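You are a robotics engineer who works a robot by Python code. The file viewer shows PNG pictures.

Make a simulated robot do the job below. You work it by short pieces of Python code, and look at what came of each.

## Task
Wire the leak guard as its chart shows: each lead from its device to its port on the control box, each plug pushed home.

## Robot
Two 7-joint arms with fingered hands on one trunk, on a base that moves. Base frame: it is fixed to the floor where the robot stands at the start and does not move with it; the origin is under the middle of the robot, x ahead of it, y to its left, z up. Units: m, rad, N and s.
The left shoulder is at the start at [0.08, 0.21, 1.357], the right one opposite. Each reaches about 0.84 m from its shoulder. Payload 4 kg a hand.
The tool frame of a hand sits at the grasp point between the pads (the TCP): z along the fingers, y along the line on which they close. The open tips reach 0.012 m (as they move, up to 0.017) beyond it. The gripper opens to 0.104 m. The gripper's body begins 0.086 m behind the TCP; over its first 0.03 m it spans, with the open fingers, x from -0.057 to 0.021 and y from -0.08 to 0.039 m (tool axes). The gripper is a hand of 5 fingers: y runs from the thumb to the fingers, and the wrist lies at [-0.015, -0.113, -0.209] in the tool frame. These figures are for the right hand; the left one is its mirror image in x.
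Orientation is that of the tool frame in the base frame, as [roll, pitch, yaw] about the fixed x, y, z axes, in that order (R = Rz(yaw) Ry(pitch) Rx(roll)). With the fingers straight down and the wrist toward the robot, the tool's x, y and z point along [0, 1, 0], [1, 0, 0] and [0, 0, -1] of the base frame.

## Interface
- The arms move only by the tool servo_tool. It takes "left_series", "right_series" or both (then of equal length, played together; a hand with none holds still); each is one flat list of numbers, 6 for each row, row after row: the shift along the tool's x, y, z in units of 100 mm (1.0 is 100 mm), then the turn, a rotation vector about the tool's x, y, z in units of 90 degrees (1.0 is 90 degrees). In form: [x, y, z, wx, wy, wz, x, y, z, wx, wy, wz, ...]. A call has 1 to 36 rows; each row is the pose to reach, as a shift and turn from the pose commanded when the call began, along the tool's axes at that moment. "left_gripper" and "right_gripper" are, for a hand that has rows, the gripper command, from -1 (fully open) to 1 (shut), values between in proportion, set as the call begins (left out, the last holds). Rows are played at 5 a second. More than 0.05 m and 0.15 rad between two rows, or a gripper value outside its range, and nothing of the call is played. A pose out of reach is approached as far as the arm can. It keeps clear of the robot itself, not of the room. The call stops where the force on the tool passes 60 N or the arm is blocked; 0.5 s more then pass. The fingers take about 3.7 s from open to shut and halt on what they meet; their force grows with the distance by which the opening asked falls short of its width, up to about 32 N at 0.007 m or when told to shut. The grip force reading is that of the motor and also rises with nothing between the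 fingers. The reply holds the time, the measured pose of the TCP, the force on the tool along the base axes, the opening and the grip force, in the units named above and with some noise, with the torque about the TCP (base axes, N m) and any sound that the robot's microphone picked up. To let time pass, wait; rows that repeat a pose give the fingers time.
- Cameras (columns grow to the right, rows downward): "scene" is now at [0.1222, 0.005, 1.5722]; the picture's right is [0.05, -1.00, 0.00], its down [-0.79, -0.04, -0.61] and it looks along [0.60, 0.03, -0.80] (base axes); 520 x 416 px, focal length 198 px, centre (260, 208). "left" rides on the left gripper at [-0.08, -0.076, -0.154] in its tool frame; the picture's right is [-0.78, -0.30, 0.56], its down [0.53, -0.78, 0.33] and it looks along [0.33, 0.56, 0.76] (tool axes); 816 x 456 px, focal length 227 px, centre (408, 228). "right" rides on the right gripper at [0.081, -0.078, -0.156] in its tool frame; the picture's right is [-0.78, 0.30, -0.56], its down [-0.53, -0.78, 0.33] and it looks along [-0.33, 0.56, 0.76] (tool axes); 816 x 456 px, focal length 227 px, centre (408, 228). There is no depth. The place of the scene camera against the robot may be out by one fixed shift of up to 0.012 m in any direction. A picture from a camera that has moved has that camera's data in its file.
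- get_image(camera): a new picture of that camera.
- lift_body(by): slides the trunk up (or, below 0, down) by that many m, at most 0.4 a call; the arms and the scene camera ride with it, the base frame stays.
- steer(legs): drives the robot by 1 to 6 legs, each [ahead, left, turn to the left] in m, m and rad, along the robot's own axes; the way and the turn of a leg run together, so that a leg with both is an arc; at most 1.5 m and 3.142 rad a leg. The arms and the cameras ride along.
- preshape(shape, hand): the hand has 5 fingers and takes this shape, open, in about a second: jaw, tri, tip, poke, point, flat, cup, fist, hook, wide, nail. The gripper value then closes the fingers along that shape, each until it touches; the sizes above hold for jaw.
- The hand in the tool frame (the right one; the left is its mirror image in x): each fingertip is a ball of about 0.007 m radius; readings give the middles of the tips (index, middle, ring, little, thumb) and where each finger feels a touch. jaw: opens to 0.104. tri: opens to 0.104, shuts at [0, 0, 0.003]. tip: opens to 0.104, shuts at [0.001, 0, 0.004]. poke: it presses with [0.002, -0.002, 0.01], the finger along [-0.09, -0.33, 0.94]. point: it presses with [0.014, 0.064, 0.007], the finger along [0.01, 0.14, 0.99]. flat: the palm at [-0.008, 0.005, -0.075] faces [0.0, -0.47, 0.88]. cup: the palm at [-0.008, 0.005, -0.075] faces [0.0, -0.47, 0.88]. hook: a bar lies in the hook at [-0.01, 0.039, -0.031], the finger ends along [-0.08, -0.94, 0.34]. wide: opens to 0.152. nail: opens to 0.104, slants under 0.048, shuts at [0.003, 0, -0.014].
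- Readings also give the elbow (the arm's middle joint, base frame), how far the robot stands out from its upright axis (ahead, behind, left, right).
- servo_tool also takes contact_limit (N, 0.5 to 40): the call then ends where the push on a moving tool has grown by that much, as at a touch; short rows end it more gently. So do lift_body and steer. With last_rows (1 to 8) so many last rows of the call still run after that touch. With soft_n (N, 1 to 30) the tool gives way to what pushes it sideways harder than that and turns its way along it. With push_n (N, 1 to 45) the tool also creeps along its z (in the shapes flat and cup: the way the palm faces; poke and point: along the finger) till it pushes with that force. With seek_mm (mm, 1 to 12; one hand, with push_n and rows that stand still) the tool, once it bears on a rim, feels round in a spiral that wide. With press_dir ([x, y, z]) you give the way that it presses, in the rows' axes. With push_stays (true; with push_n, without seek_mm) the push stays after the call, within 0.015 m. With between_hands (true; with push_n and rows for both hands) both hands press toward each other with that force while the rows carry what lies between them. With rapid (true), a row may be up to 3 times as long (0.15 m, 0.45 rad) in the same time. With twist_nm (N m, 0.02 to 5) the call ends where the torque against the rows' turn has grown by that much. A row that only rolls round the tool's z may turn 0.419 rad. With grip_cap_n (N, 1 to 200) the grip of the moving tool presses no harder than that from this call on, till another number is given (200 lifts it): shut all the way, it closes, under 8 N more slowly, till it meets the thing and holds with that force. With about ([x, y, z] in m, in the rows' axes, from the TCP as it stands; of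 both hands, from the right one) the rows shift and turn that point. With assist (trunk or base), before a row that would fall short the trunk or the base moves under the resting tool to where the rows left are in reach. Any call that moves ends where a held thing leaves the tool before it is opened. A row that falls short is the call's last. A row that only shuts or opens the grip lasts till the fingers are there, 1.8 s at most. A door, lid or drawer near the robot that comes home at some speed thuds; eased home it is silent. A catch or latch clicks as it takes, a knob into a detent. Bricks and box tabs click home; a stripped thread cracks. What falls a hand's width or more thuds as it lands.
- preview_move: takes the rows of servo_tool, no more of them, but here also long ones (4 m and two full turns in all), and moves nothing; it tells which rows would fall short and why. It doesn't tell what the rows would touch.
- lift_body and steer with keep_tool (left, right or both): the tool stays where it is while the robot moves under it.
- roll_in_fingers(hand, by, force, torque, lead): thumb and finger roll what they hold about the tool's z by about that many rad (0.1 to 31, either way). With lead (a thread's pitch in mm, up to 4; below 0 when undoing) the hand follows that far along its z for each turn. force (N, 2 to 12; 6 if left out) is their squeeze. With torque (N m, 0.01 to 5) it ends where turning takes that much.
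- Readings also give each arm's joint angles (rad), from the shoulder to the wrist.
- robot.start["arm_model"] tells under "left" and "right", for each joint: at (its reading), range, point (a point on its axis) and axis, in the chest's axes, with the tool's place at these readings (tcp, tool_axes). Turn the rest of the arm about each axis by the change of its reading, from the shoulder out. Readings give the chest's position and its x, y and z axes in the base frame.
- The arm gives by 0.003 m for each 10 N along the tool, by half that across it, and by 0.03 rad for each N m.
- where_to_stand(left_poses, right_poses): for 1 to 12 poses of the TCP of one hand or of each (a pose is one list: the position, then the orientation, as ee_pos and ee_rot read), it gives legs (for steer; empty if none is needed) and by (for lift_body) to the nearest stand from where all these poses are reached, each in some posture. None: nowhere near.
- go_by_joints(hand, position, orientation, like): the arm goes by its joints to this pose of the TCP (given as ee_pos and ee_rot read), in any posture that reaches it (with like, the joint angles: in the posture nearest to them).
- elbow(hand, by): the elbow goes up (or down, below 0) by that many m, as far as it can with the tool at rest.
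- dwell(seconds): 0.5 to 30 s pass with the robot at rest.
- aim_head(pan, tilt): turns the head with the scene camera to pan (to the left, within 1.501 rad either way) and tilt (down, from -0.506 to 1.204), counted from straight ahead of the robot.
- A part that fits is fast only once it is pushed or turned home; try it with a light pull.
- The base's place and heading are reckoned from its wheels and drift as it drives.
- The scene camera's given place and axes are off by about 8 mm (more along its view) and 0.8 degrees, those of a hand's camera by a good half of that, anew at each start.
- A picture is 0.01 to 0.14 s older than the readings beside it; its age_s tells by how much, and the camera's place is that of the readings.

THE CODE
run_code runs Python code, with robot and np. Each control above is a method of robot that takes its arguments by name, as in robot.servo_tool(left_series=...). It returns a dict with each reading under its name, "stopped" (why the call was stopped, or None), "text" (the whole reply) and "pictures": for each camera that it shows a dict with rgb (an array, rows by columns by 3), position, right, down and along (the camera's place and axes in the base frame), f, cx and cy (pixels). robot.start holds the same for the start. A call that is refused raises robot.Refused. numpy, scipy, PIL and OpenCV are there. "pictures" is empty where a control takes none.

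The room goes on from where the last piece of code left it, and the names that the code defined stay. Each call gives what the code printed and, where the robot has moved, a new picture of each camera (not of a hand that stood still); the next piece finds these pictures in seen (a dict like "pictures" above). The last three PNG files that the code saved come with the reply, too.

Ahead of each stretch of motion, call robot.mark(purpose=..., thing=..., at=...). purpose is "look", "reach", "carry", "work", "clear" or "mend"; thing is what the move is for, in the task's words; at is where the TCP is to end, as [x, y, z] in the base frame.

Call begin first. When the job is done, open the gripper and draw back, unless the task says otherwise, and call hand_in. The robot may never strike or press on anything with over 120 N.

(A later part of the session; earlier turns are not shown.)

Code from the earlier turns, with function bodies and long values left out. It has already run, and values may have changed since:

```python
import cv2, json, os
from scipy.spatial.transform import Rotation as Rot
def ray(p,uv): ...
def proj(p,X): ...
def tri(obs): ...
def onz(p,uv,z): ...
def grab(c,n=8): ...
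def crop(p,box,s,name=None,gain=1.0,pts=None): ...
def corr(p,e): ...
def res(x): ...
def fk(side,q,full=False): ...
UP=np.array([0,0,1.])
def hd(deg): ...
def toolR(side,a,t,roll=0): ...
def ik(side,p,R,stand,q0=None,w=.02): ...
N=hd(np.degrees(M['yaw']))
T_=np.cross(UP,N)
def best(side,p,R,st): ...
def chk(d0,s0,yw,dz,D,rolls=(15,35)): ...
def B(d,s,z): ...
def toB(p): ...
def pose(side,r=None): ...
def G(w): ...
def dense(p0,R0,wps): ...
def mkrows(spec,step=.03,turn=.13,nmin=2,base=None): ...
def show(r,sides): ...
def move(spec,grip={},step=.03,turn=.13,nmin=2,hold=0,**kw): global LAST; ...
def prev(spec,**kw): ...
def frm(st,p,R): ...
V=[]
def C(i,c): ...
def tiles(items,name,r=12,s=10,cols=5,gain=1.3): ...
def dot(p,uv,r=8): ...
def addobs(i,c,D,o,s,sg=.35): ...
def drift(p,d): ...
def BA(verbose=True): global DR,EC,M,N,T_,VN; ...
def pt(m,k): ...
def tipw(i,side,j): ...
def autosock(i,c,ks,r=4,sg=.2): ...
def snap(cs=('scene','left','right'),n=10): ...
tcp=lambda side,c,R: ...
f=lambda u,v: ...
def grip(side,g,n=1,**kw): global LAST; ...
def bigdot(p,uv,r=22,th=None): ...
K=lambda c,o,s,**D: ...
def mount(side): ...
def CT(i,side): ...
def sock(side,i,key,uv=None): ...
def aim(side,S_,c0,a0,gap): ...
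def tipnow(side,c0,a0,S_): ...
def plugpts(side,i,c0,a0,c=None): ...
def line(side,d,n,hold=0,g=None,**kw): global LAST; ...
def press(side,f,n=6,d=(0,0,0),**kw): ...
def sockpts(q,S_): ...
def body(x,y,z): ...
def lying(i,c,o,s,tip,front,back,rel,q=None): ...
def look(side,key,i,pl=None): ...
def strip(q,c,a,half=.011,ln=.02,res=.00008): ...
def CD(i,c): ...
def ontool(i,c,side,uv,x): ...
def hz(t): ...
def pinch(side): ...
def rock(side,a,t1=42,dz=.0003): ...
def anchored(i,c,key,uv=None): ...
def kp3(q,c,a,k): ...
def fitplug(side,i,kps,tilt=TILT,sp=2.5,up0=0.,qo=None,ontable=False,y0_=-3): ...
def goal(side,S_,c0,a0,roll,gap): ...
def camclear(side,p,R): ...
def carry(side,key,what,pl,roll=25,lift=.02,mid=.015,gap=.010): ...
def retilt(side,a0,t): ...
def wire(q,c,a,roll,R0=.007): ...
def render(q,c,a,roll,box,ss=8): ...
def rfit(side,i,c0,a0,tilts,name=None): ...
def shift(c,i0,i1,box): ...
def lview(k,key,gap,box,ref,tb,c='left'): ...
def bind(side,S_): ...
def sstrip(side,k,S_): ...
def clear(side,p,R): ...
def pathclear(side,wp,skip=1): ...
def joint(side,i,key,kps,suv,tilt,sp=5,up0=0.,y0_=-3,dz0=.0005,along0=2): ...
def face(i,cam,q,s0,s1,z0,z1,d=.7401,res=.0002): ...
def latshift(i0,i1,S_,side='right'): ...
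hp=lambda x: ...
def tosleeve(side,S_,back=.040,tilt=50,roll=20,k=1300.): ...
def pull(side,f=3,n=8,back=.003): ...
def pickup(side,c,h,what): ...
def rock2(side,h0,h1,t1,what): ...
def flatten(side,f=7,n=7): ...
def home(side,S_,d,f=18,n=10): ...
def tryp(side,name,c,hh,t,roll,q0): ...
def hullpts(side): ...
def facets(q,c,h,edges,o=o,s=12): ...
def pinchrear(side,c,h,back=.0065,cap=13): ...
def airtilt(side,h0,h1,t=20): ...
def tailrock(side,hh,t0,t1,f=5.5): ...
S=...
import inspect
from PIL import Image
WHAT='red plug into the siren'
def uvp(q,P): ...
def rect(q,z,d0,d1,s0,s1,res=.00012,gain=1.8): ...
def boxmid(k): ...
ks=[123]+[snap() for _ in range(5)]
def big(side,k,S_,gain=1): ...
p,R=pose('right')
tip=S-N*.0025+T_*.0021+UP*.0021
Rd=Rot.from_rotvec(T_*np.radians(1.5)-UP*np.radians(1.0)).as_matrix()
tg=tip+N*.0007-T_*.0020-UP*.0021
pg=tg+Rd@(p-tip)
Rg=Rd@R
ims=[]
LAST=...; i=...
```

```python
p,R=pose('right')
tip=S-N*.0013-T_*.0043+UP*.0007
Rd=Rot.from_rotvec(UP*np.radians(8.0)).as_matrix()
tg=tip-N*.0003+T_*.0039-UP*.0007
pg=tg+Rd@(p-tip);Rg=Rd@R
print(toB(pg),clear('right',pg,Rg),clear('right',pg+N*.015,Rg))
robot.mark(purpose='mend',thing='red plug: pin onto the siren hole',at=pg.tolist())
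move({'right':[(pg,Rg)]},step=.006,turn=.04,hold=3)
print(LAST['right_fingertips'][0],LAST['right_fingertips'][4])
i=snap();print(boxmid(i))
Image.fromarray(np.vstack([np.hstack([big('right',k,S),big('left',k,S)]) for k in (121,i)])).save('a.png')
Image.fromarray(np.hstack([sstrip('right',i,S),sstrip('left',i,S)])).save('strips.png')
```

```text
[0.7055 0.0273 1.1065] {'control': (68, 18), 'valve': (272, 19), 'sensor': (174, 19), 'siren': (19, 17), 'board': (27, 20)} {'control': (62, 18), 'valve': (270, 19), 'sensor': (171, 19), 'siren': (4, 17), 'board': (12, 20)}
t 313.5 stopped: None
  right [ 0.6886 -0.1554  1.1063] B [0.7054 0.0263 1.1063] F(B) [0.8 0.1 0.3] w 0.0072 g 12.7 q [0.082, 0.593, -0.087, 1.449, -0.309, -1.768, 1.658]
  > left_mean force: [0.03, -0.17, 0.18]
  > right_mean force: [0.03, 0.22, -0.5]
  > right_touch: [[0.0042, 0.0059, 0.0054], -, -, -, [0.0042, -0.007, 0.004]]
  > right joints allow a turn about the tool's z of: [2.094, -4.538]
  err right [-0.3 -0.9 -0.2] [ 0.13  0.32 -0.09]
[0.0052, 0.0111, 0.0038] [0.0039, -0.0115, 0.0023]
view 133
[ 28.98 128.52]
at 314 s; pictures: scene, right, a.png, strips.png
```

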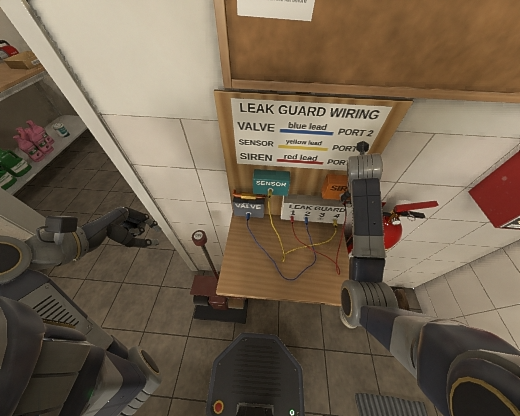

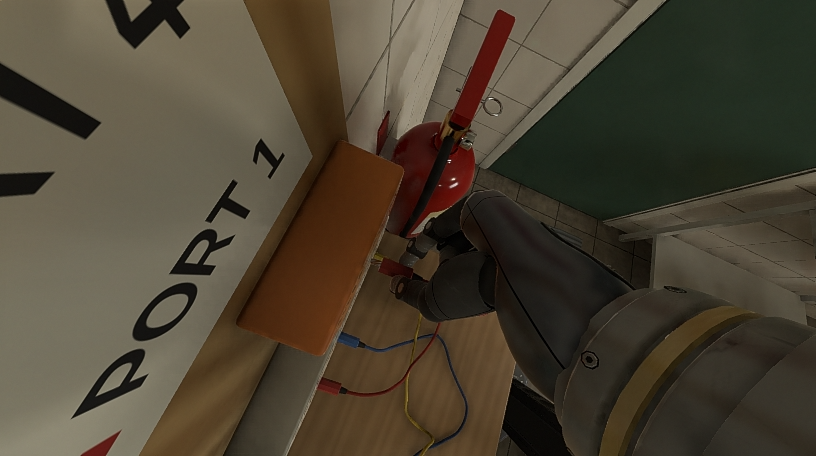

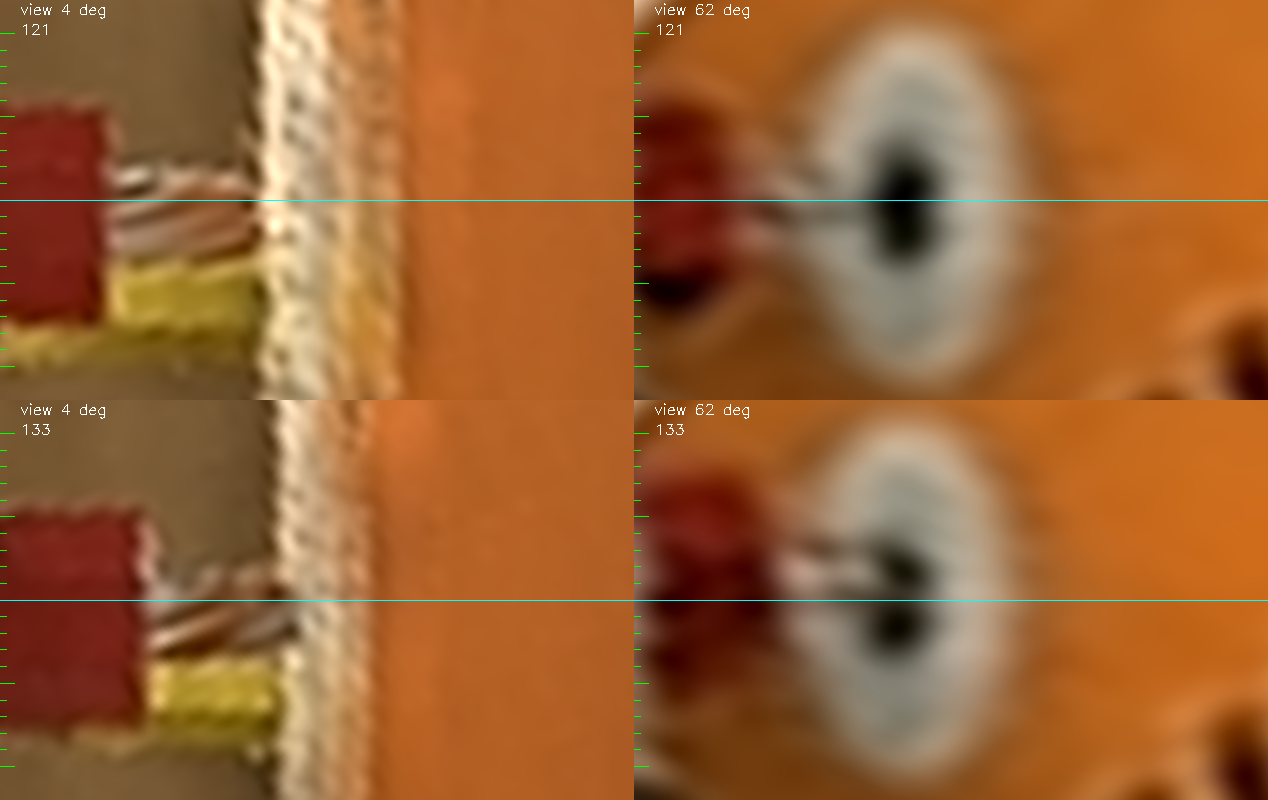

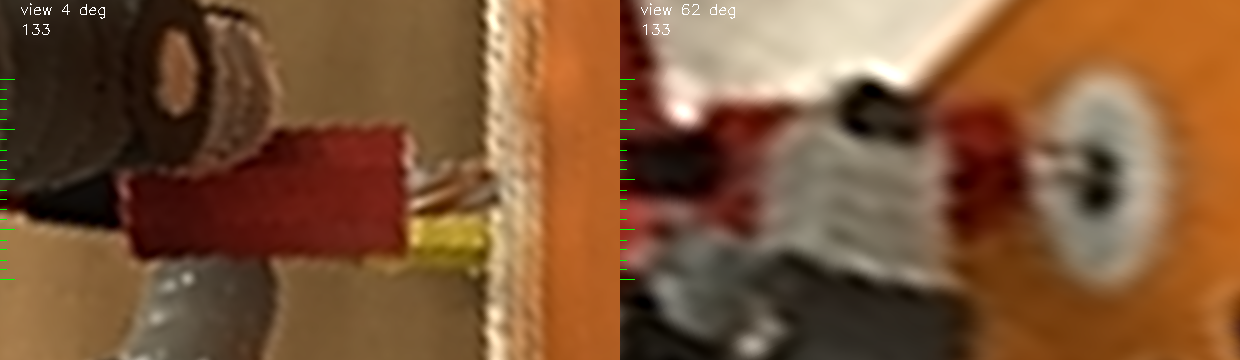

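```python
d=N*.0008-T_*.0010+UP*.0011
robot.mark(purpose='work',thing=WHAT,at=(pose('right')[0]+N*.016).tolist())
line('right',d,1,hold=2)
print(LAST['right_fingertips'][0],LAST['right_fingertips'][4])
i=snap();print(boxmid(i))
Image.fromarray(np.vstack([np.hstack([big('right',k,S),big('left',k,S)]) for k in (133,i)])).save('a.png')
Image.fromarray(np.hstack([sstrip('right',i,S),sstrip('left',i,S)])).save('strips.png')
```

```text
t 314.4 stopped: None
  right [ 0.6896 -0.1546  1.1079] B [0.7062 0.0273 1.1079] F(B) [ 0.2  0.1 -0.1] w 0.0072 g 13.3 q [0.084, 0.597, -0.087, 1.447, -0.309, -1.77, 1.656]
  > left_mean force: [-0.2, -0.11, 0.1]
  > right_mean force: [-0.3, 0.15, -0.05]
  > right_touch: [[0.0038, 0.0061, 0.0056], -, -, -, [0.0044, -0.0077, 0.0034]]
  > right joints allow a turn about the tool's z of: [2.094, -4.538]
  moment [0.0097 0.0026 0.    ]
[0.0052, 0.0111, 0.0038] [0.0039, -0.0115, 0.0023]
view 134
[ 30.78 129.24]
at 315 s; pictures: scene, a.png, strips.png
```

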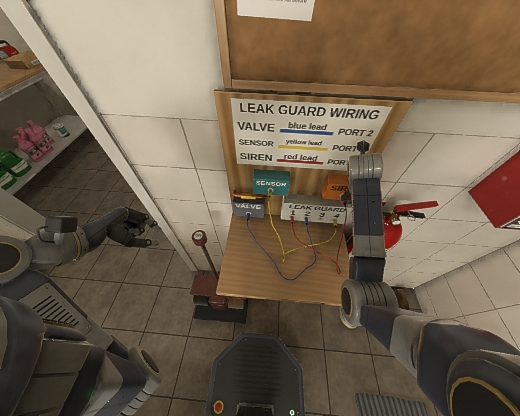

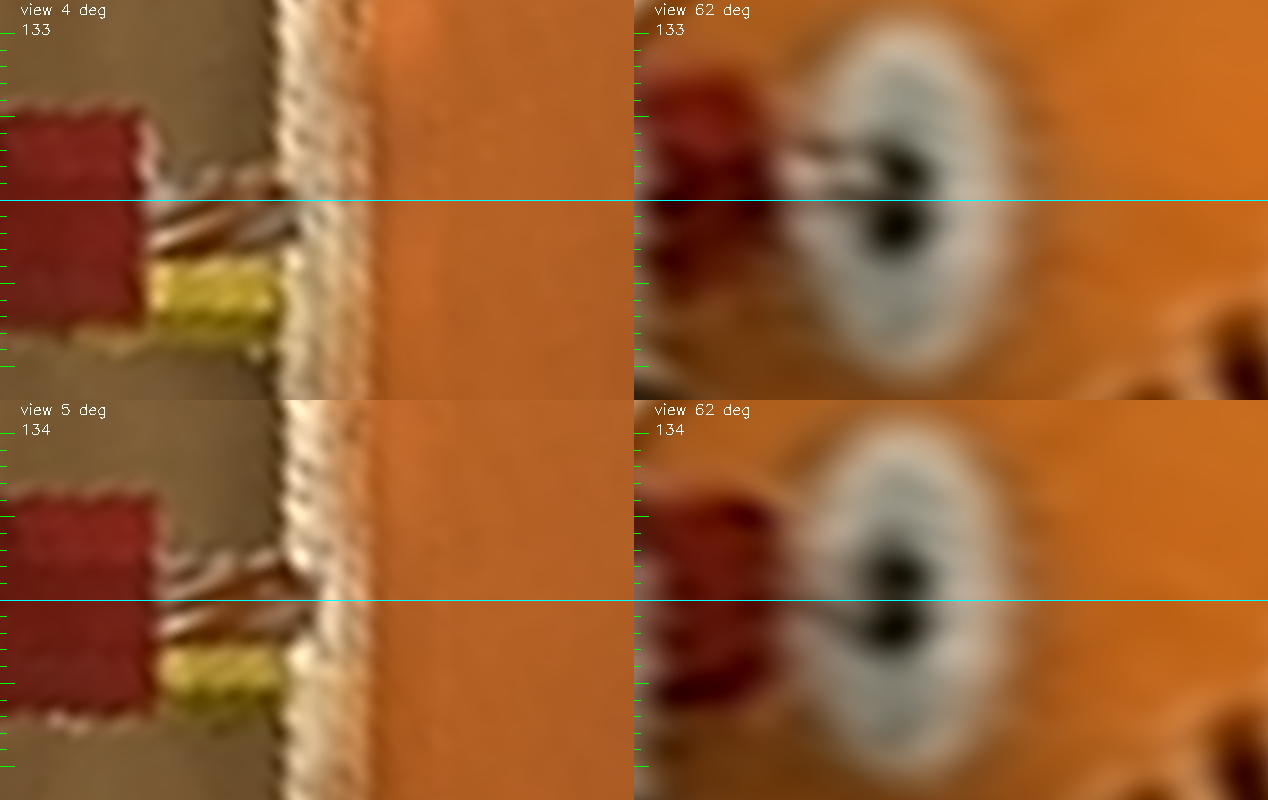

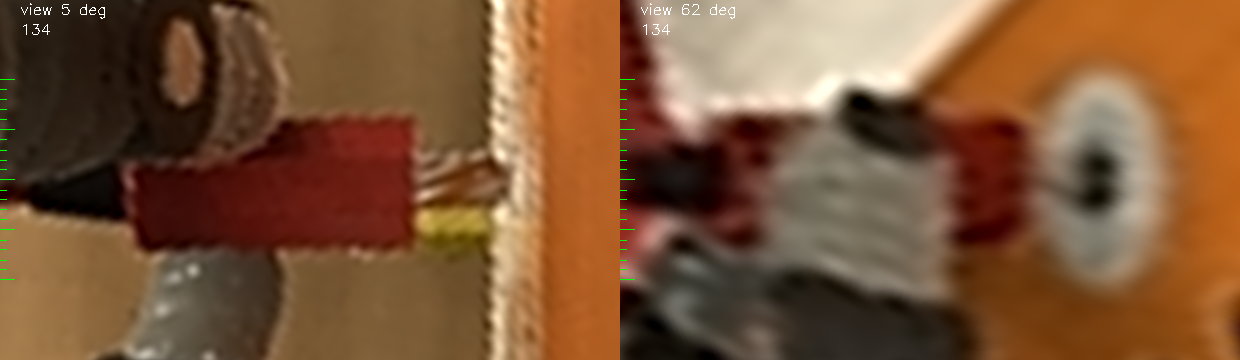

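```python
press('right',4,9)
print('pinch - socket',np.round(toB(pinch('right')-S)*1000,1));bind('right',S)
print(LAST['right_fingertips'][0],LAST['right_fingertips'][4])
i=snap();print(boxmid(i))
Image.fromarray(np.vstack([np.hstack([sstrip('right',k,S),sstrip('left',k,S)]) for k in (134,i)])).save('strips.png')
print(clear('right',*pose('right')))
```

```text
t 316.7 stopped: None
  right [ 0.6931 -0.157   1.107 ] B [0.7102 0.0259 1.107 ] F(B) [-1.9  0.7 -0.8] w 0.0072 g 12.6 q [0.084, 0.611, -0.086, 1.426, -0.307, -1.763, 1.658]
  > left_mean force: [0.06, 0.24, -0.14]
  > right_mean force: [-1.47, 0.53, 0.09]
  > right_touch: [[0.0039, 0.006, 0.0049], -, -, -, [0.0031, -0.0063, 0.0044]]
  > right joints allow a turn about the tool's z of: [1.92, -4.538]
  moment [ 0.0026 -0.0097  0.    ]
pinch - socket [-29.8  -1.9  -0.1]
  moment about socket [ 0.004 -0.039 -0.032]
[0.0052, 0.0111, 0.0038] [0.0025, -0.0114, 0.0032]
view 135
[ 29.94 128.04]
{'control': (66, 18), 'valve': (272, 19), 'sensor': (174, 19), 'siren': (15, 17), 'board': (21, 20)}
at 317 s; pictures: scene, right, strips.png
```

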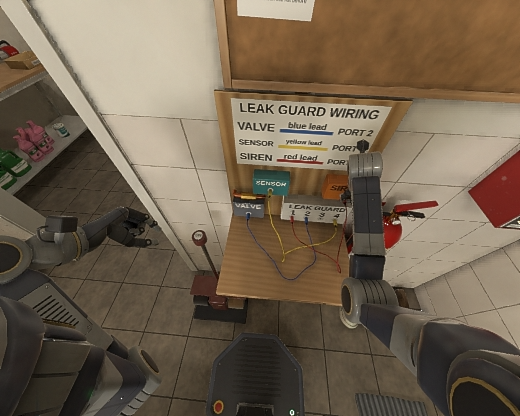

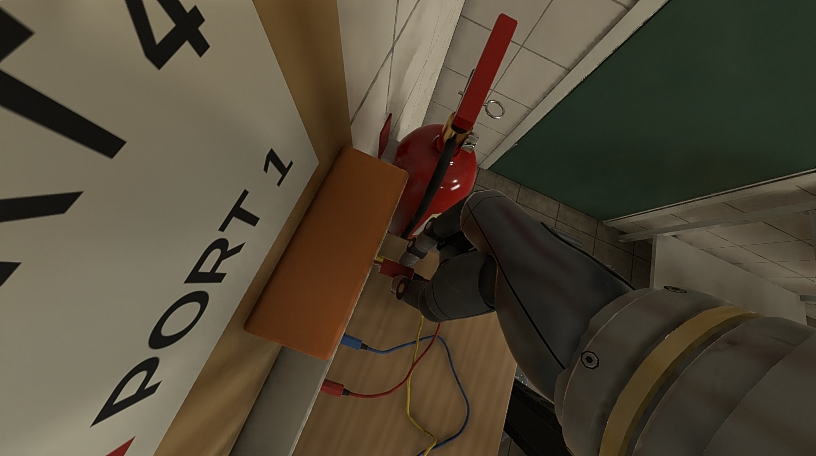

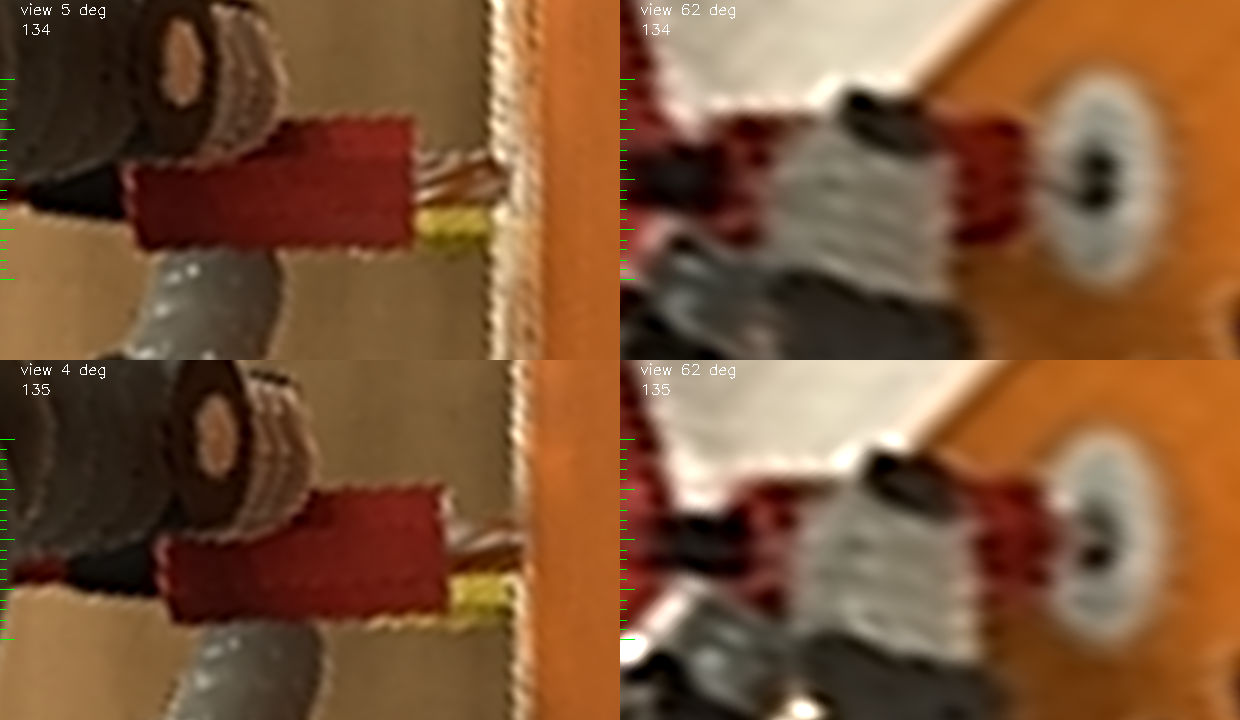

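```python
press('right',7.5,6,d=T_*.0014+UP*.0004)
print('pinch - socket',np.round(toB(pinch('right')-S)*1000,1));bind('right',S)
print(LAST['right_fingertips'][0],LAST['right_fingertips'][4])
i=snap();print(boxmid(i))
Image.fromarray(np.vstack([np.hstack([sstrip('right',k,S),sstrip('left',k,S)]) for k in (135,i)])).save('strips.png')
print(clear('right',*pose('right')))
```

```text
t 318.0 stopped: None
  right [ 0.6952 -0.1574  1.1063] B [0.7123 0.026  1.1063] F(B) [-4.7 -1.4 -0.5] w 0.0072 g 12.8 q [0.08, 0.62, -0.086, 1.41, -0.309, -1.761, 1.663]
  > left_mean force: [0.17, -0.24, 0.09]
  > right_mean force: [-5.19, 0.31, -0.35]
  > right_touch: [[0.0038, 0.0075, 0.0051], -, -, -, [0.0035, -0.0076, 0.0043]]
  > right joints allow a turn about the tool's z of: [1.92, -4.538]
  moment [-0.0051  0.0193 -0.03  ]
pinch - socket [-27.7  -1.7  -0.8]
  moment about socket [-0.001 -0.004 -0.012]
[0.004, 0.0116, 0.0044] [0.0025, -0.0114, 0.0032]
view 136
[ 29.7  127.56]
{'control': (65, 18), 'valve': (272, 19), 'sensor': (174, 19), 'siren': (12, 17), 'board': (19, 20)}
at 318 s; pictures: scene, strips.png
```

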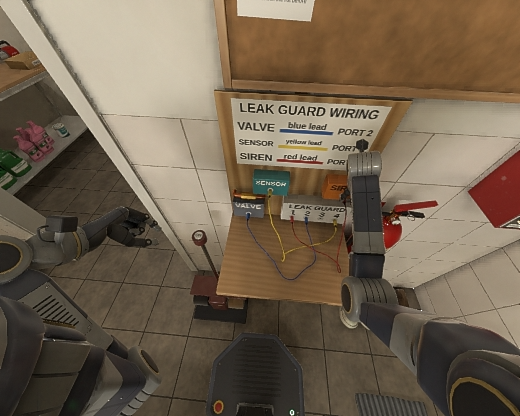

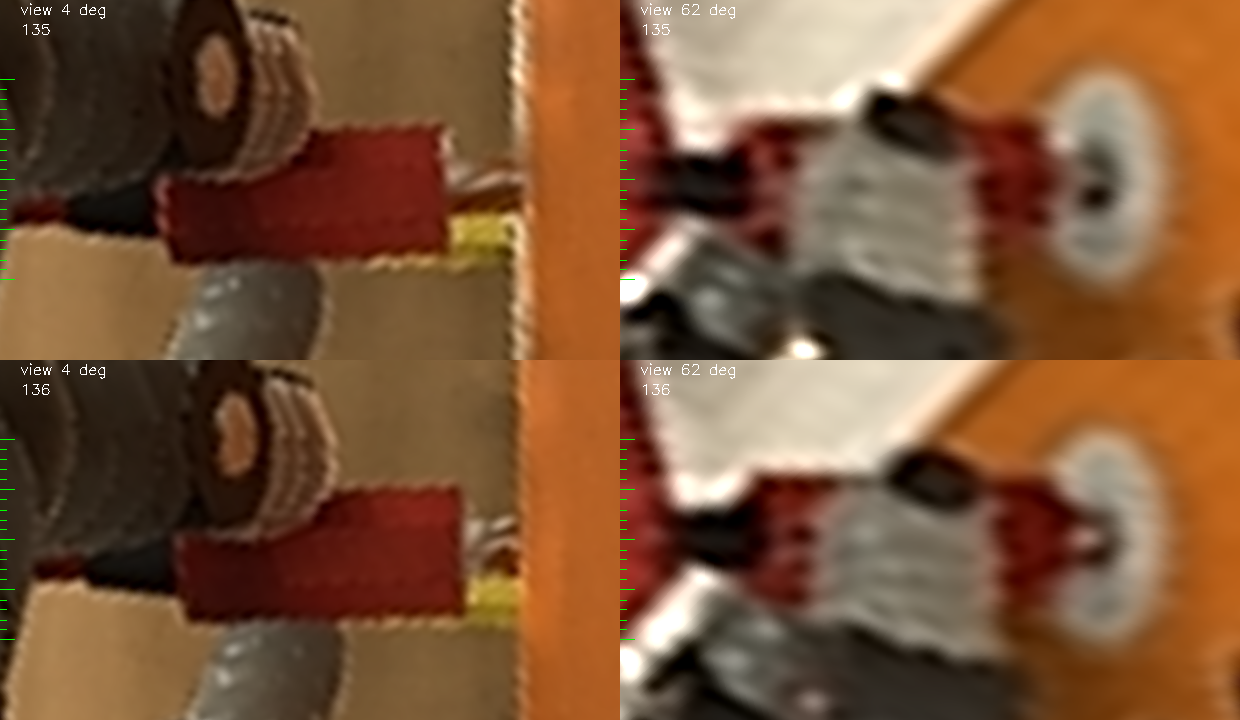

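```python
press('right',11.5,6,d=T_*.0009+UP*.0009)
print('pinch - socket',np.round(toB(pinch('right')-S)*1000,1));bind('right',S)
print(LAST['right_fingertips'][0],LAST['right_fingertips'][4])
i=snap();print(boxmid(i))
Image.fromarray(np.vstack([np.hstack([sstrip('right',k,S),sstrip('left',k,S)]) for k in (136,i)])).save('strips.png')
print(clear('right',*pose('right')))
```

```text
t 319.9 stopped: None
  right [ 0.6983 -0.1572  1.1075] B [0.7153 0.027  1.1075] F(B) [-9.5 -1.2 -0.5] w 0.0076 g 12.6 q [0.077, 0.634, -0.084, 1.393, -0.309, -1.761, 1.667]
  > left_mean force: [0.19, -0.11, -0.06]
  > right_mean force: [-8.73, 0.96, 0.01]
  > right_touch: [[0.0041, 0.0069, 0.005], -, -, -, [0.0031, -0.0077, 0.004]]
  > right joints allow a turn about the tool's z of: [1.92, -4.538]
  moment [ 0.0187  0.0464 -0.03  ]
pinch - socket [-24.8  -0.7   0.4]
  moment about socket [ 0.024  0.005 -0.032]
[0.004, 0.0116, 0.0044] [0.0025, -0.0114, 0.0032]
view 137
[ 30.   127.68]
{'control': (65, 18), 'valve': (271, 19), 'sensor': (172, 19), 'siren': (10, 17), 'board': (15, 20)}
at 320 s; pictures: scene, strips.png
```

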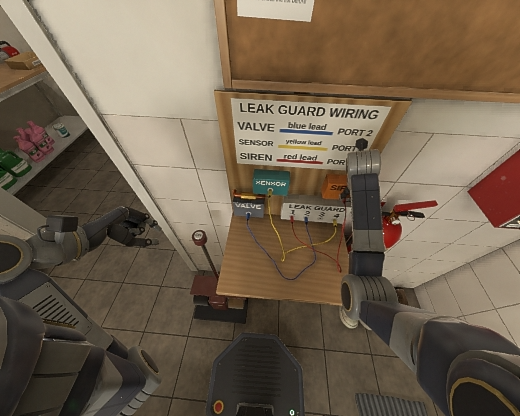

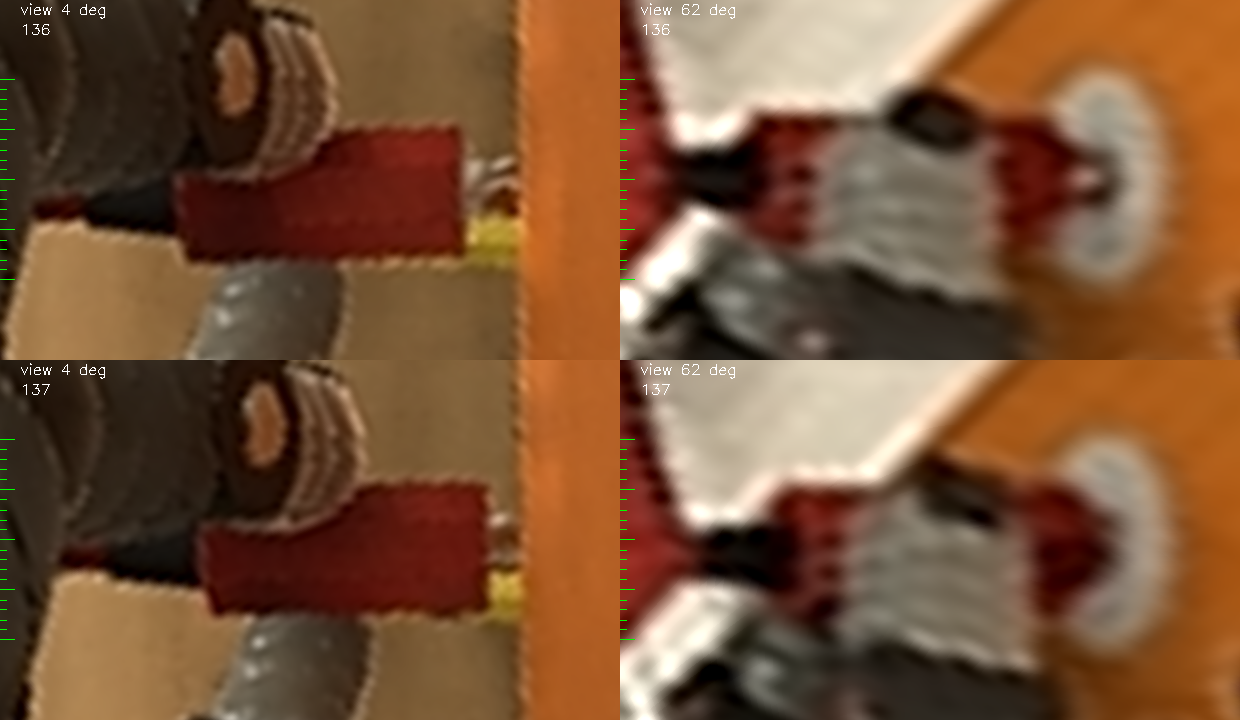

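```python
i=home('right',S,T_*.0005+UP*.0003,f=14.5,n=7)
print(LAST['text'][-400:])
Image.fromarray(np.vstack([np.hstack([sstrip('right',k,S),sstrip('left',k,S)]) for k in range(137,i+1)])).save('strips.png')
print(clear('right',*pose('right')))
```

```text
t 321.4 stopped: None
  right [ 0.7014 -0.1584  1.1085] B [0.7186 0.0267 1.1085] F(B) [-10.7  -1.6  -0.1] w 0.0076 g 13.2 q [0.075, 0.648, -0.084, 1.368, -0.309, -1.752, 1.67]
  > left_mean force: [0.0, 0.18, 0.14]
  > right_mean force: [-9.55, 1.27, -0.14]
  > right_touch: [[0.0041, 0.0071, 0.0051], -, -, -, [0.0026, -0.0065, 0.0041]]
  > right joints allow a turn about the tool's z of: [1.92, -4.538]
  > heard: snap
  moment [-0.0031  0.0509  0.    ]
[[0.004, 0.0116, 0.0044], [-0.0077, -0.0018, -0.0589], [-0.0248, -0.0047, -0.0649], [-0.0377, -0.0049, -0.0708], [0.0025, -0.0114, 0.0032]]
pinch - socket [-21.4  -1.1   1.4]
  moment about socket [ 0.004  0.006 -0.004]
view 138
t 323.0 stopped: None
  right [ 0.6988 -0.1554  1.1088] B [0.7153 0.0289 1.1088] F(B) [ 3.8 -0.  -0.5] w 0.0068 g 12.8 q [0.075, 0.618, -0.084, 1.419, -0.309, -1.761, 1.663]
  > left_mean force: [0.13, -0.12, 0.07]
  > right_mean force: [3.83, -1.75, -1.84]
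  > right_touch: [[0.005, 0.0065, 0.0051], -, -, -, [0.0047, -0.0065, 0.0043]]
  > right joints allow a turn about the tool's z of: [1.92, -4.538]
  moment [ 0.0108 -0.0799 -0.03  ]
pinch - socket [-24.7   1.1   1.7]
view 139
63]
right_elbow: [0.3745, -0.0312, 1.178]
right joints allow a turn about the tool's z of: [1.92, -4.538]
trunk travel left (down, up): [-0.808, 0.032]
robot x, y, heading: [0.1955, 0.2421, -0.232]
stands out: [0.598, 0.27, 0.438, 0.333]
chest position: [0.2002, 0.2396, 1.4331]
chest axes: [[0.9729, -0.2313, -0.0031], [0.2313, 0.9729, -0.0001], [0.003, -0.0006, 1.0]]
head pan, tilt: [0.052, 0.918]
{'control': (66, 18), 'valve': (270, 19), 'sensor': (170, 19), 'siren': (10, 17), 'board': (17, 20)}
at 323 s; pictures: scene, c.png, strips.png
```

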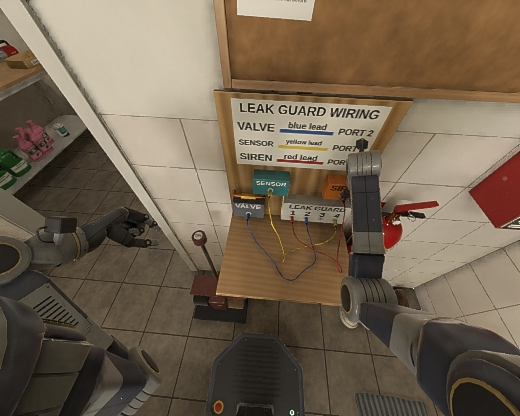

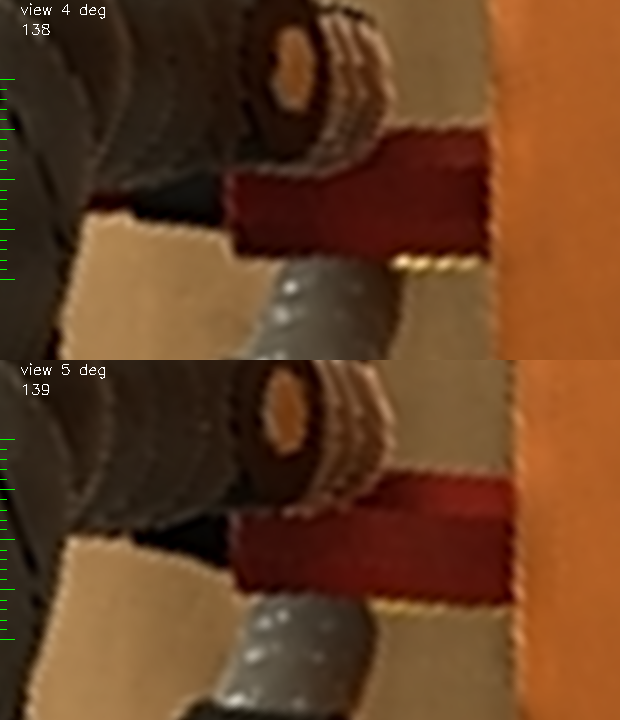

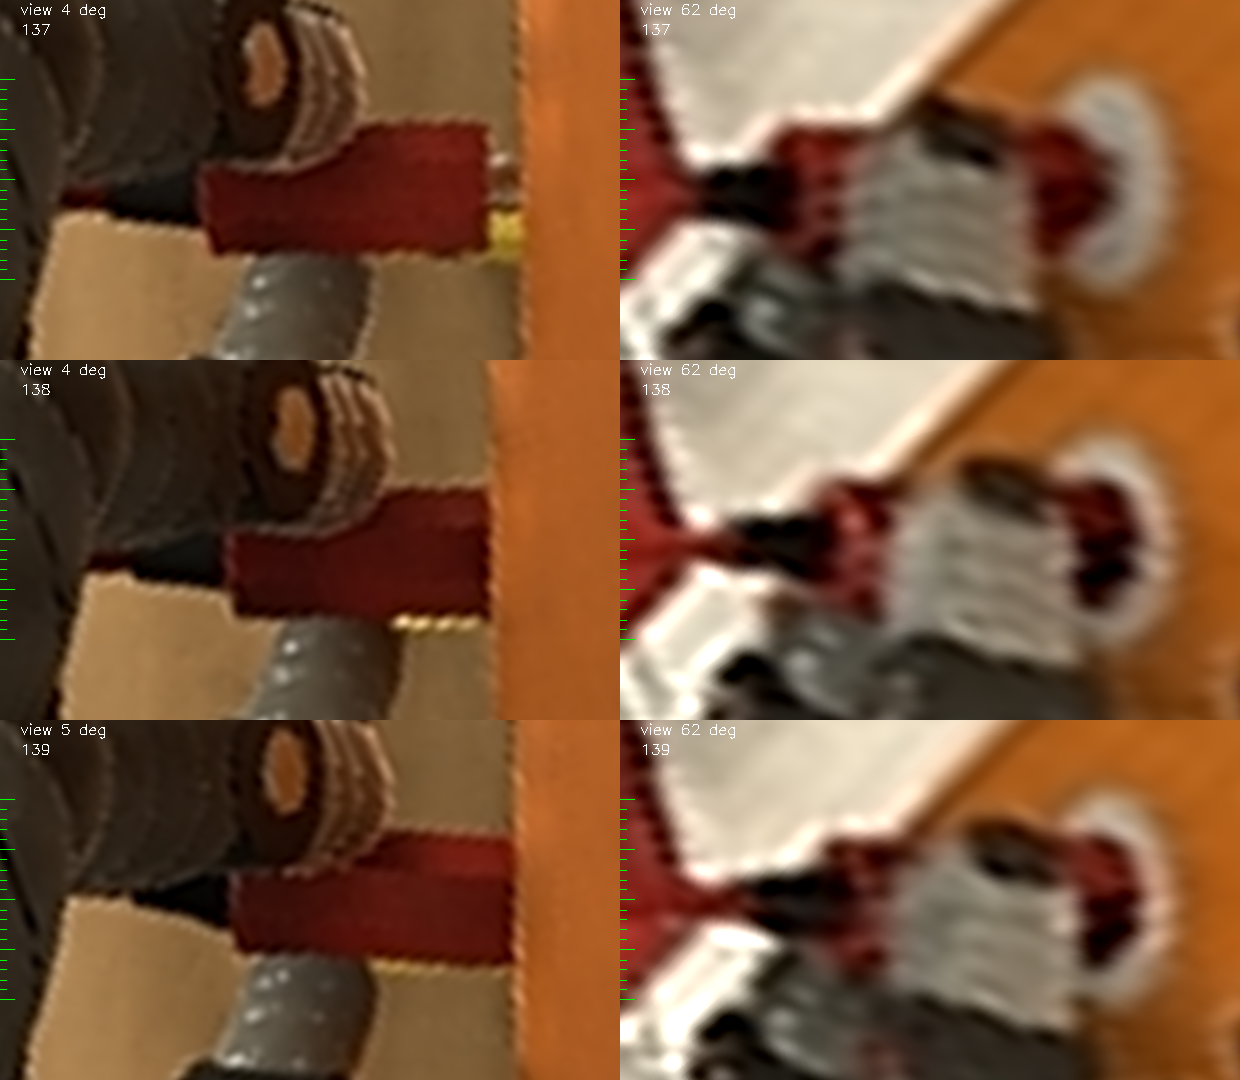

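```python
robot.mark(purpose='clear',thing='red plug in the siren: let go',at=(pose('right')[0]+N*.002).tolist())
line('right',N*.0015-UP*.001-T_*.0012,1,g=G(.024))
print(LAST['right_fingertips'],LAST['right_touch'])
i=snap()
crop(V[i]['left'],(600,130,740,290),7,'a.png',1.5)
p,R=pose('right')
print([np.round(toB(p+R@np.array(t)),3) for t in LAST['right_fingertips']])
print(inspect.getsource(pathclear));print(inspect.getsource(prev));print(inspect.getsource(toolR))
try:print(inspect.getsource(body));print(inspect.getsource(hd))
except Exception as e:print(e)
```

```text
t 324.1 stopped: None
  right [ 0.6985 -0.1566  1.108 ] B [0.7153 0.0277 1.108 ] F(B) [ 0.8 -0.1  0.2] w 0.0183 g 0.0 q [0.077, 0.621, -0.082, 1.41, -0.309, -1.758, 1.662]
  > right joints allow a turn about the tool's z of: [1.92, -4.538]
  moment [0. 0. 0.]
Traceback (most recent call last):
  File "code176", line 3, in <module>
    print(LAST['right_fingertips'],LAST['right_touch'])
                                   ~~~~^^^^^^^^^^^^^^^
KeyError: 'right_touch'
at 324 s; pictures: scene, right
```

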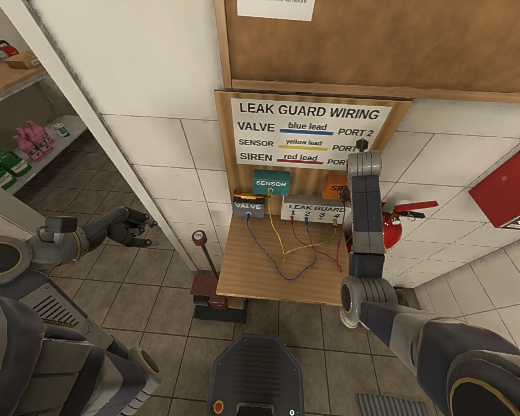

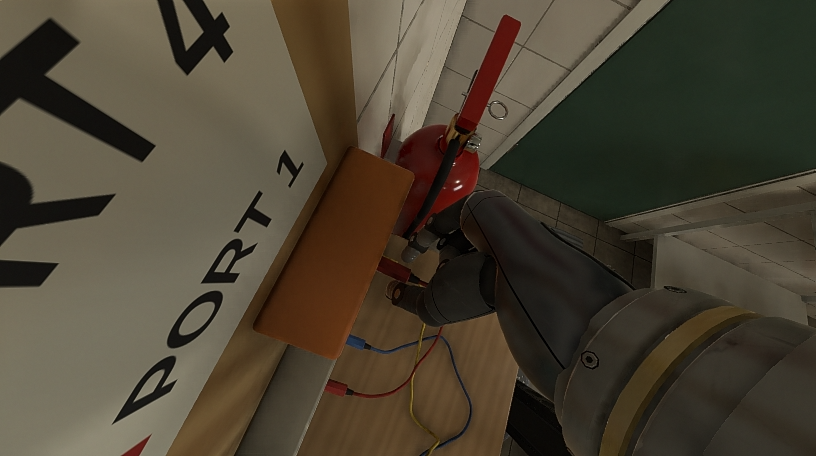

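```python
i=snap()
crop(V[i]['left'],(600,130,740,290),7,'a.png',1.5)
p,R=pose('right')
print([np.round(toB(p+R@np.array(t)),3) for t in LAST['right_fingertips']])
wp=[(p+UP*.022-N*.008,R),(p+UP*.045-N*.06,R),(p+UP*.07-N*.22-T_*.05,R)]
print(pathclear('right',wp))
prev({'right':wp})
```

```text
view 140
[array([0.72 , 0.011, 1.099]), array([0.689, 0.015, 1.158]), array([0.671, 0.016, 1.159]), array([0.657, 0.017, 1.162]), array([0.722, 0.046, 1.112])]
path clearance mm {'control': (74, 18), 'valve': (274, 19), 'sensor': (172, 19), 'siren': (12, 17), 'board': (19, 20)}
12
11 rows: every row is in reach
right fingertips at the last pose, as now bent (base frame): [[0.473, -0.165, 1.169], [0.444, -0.154, 1.227], [0.427, -0.148, 1.229], [0.414, -0.144, 1.231], [0.483, -0.132, 1.182]]
at 324 s; pictures: scene, a.png
```

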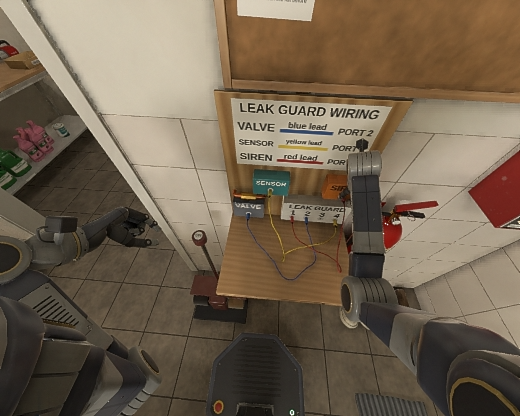

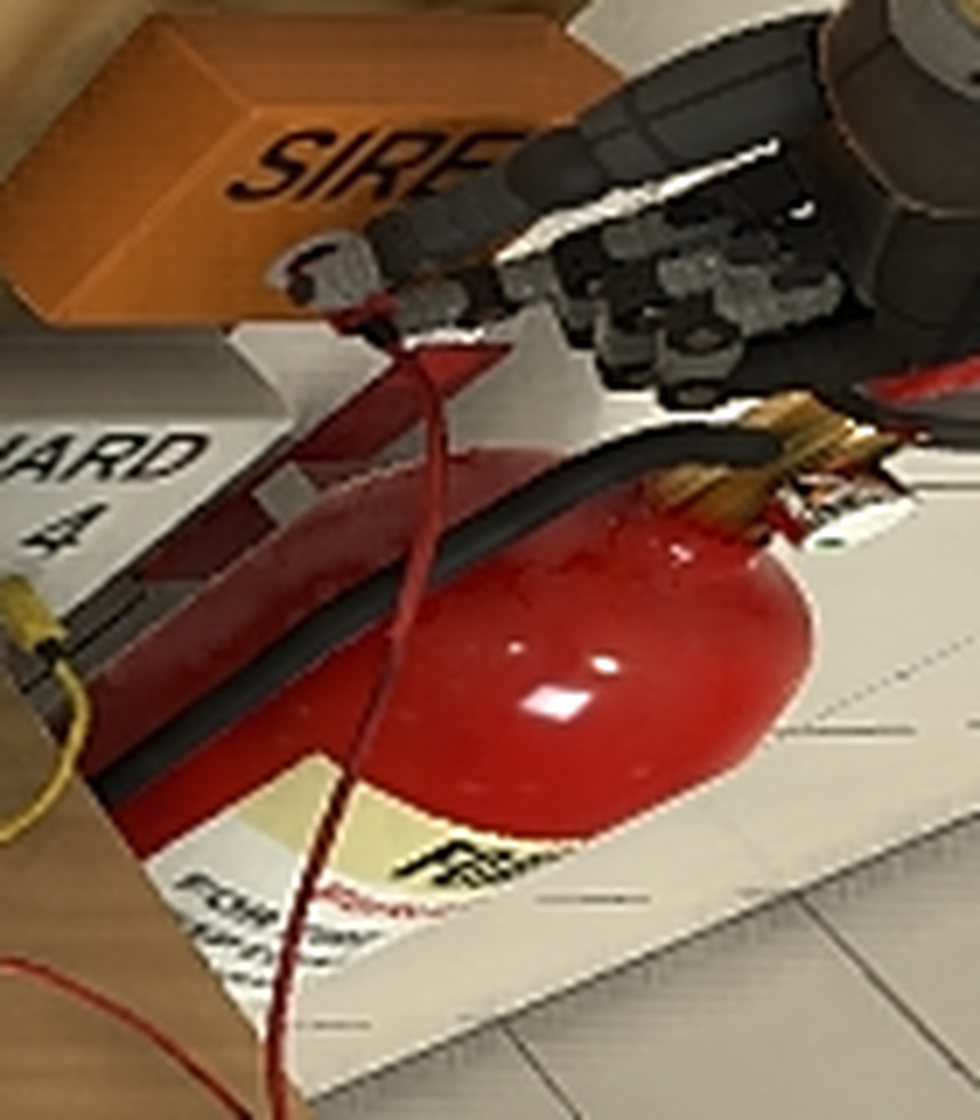

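```python
p,R=pose('right')
Re=toolR('right',hd(5),45,15)
wp=[(p+UP*.022-N*.010,R),(p+UP*.045-N*.06,R),(p+UP*.07-N*.22-T_*.13,Re)]
print(pathclear('right',wp))
r=prev({'right':wp})
if 'every row is in reach' in r['text']:
    robot.mark(purpose='clear',thing='right hand away from the leak guard',at=wp[-1][0].tolist())
    move({'right':wp},grip={'right':G(.07)},step=.02,turn=.1)
    i=snap()
    crop(V[i]['left'],(440,120,700,360),4.6,'a.png',1.4)
    crop(V[i]['scene'],(205,85,415,315),5,'b.png',1.2)
```

```text
path clearance mm {'control': (76, 18), 'valve': (274, 19), 'sensor': (172, 19), 'siren': (13, 17), 'board': (20, 20)}
13
12 rows: every row is in reach
right fingertips at the last pose, as now bent (base frame): [[0.46, -0.242, 1.172], [0.407, -0.236, 1.211], [0.389, -0.234, 1.205], [0.377, -0.233, 1.201], [0.457, -0.207, 1.183]]
t 328.2 stopped: None
  right [ 0.4509 -0.2261  1.1777] B [ 0.4938 -0.103   1.1777] F(B) [-0.7  0.3 -0.4] w 0.0685 g 0.0 q [0.59, -0.017, 0.426, 2.281, 0.471, -1.592, 0.78]
  > right joints allow a turn about the tool's z of: [0.524, -4.014]
  err right [-1.6 -0.2 -0.3] [ 0.07  0.04 -0.06]
view 141
at 328 s; pictures: scene, right, a.png, b.png
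```

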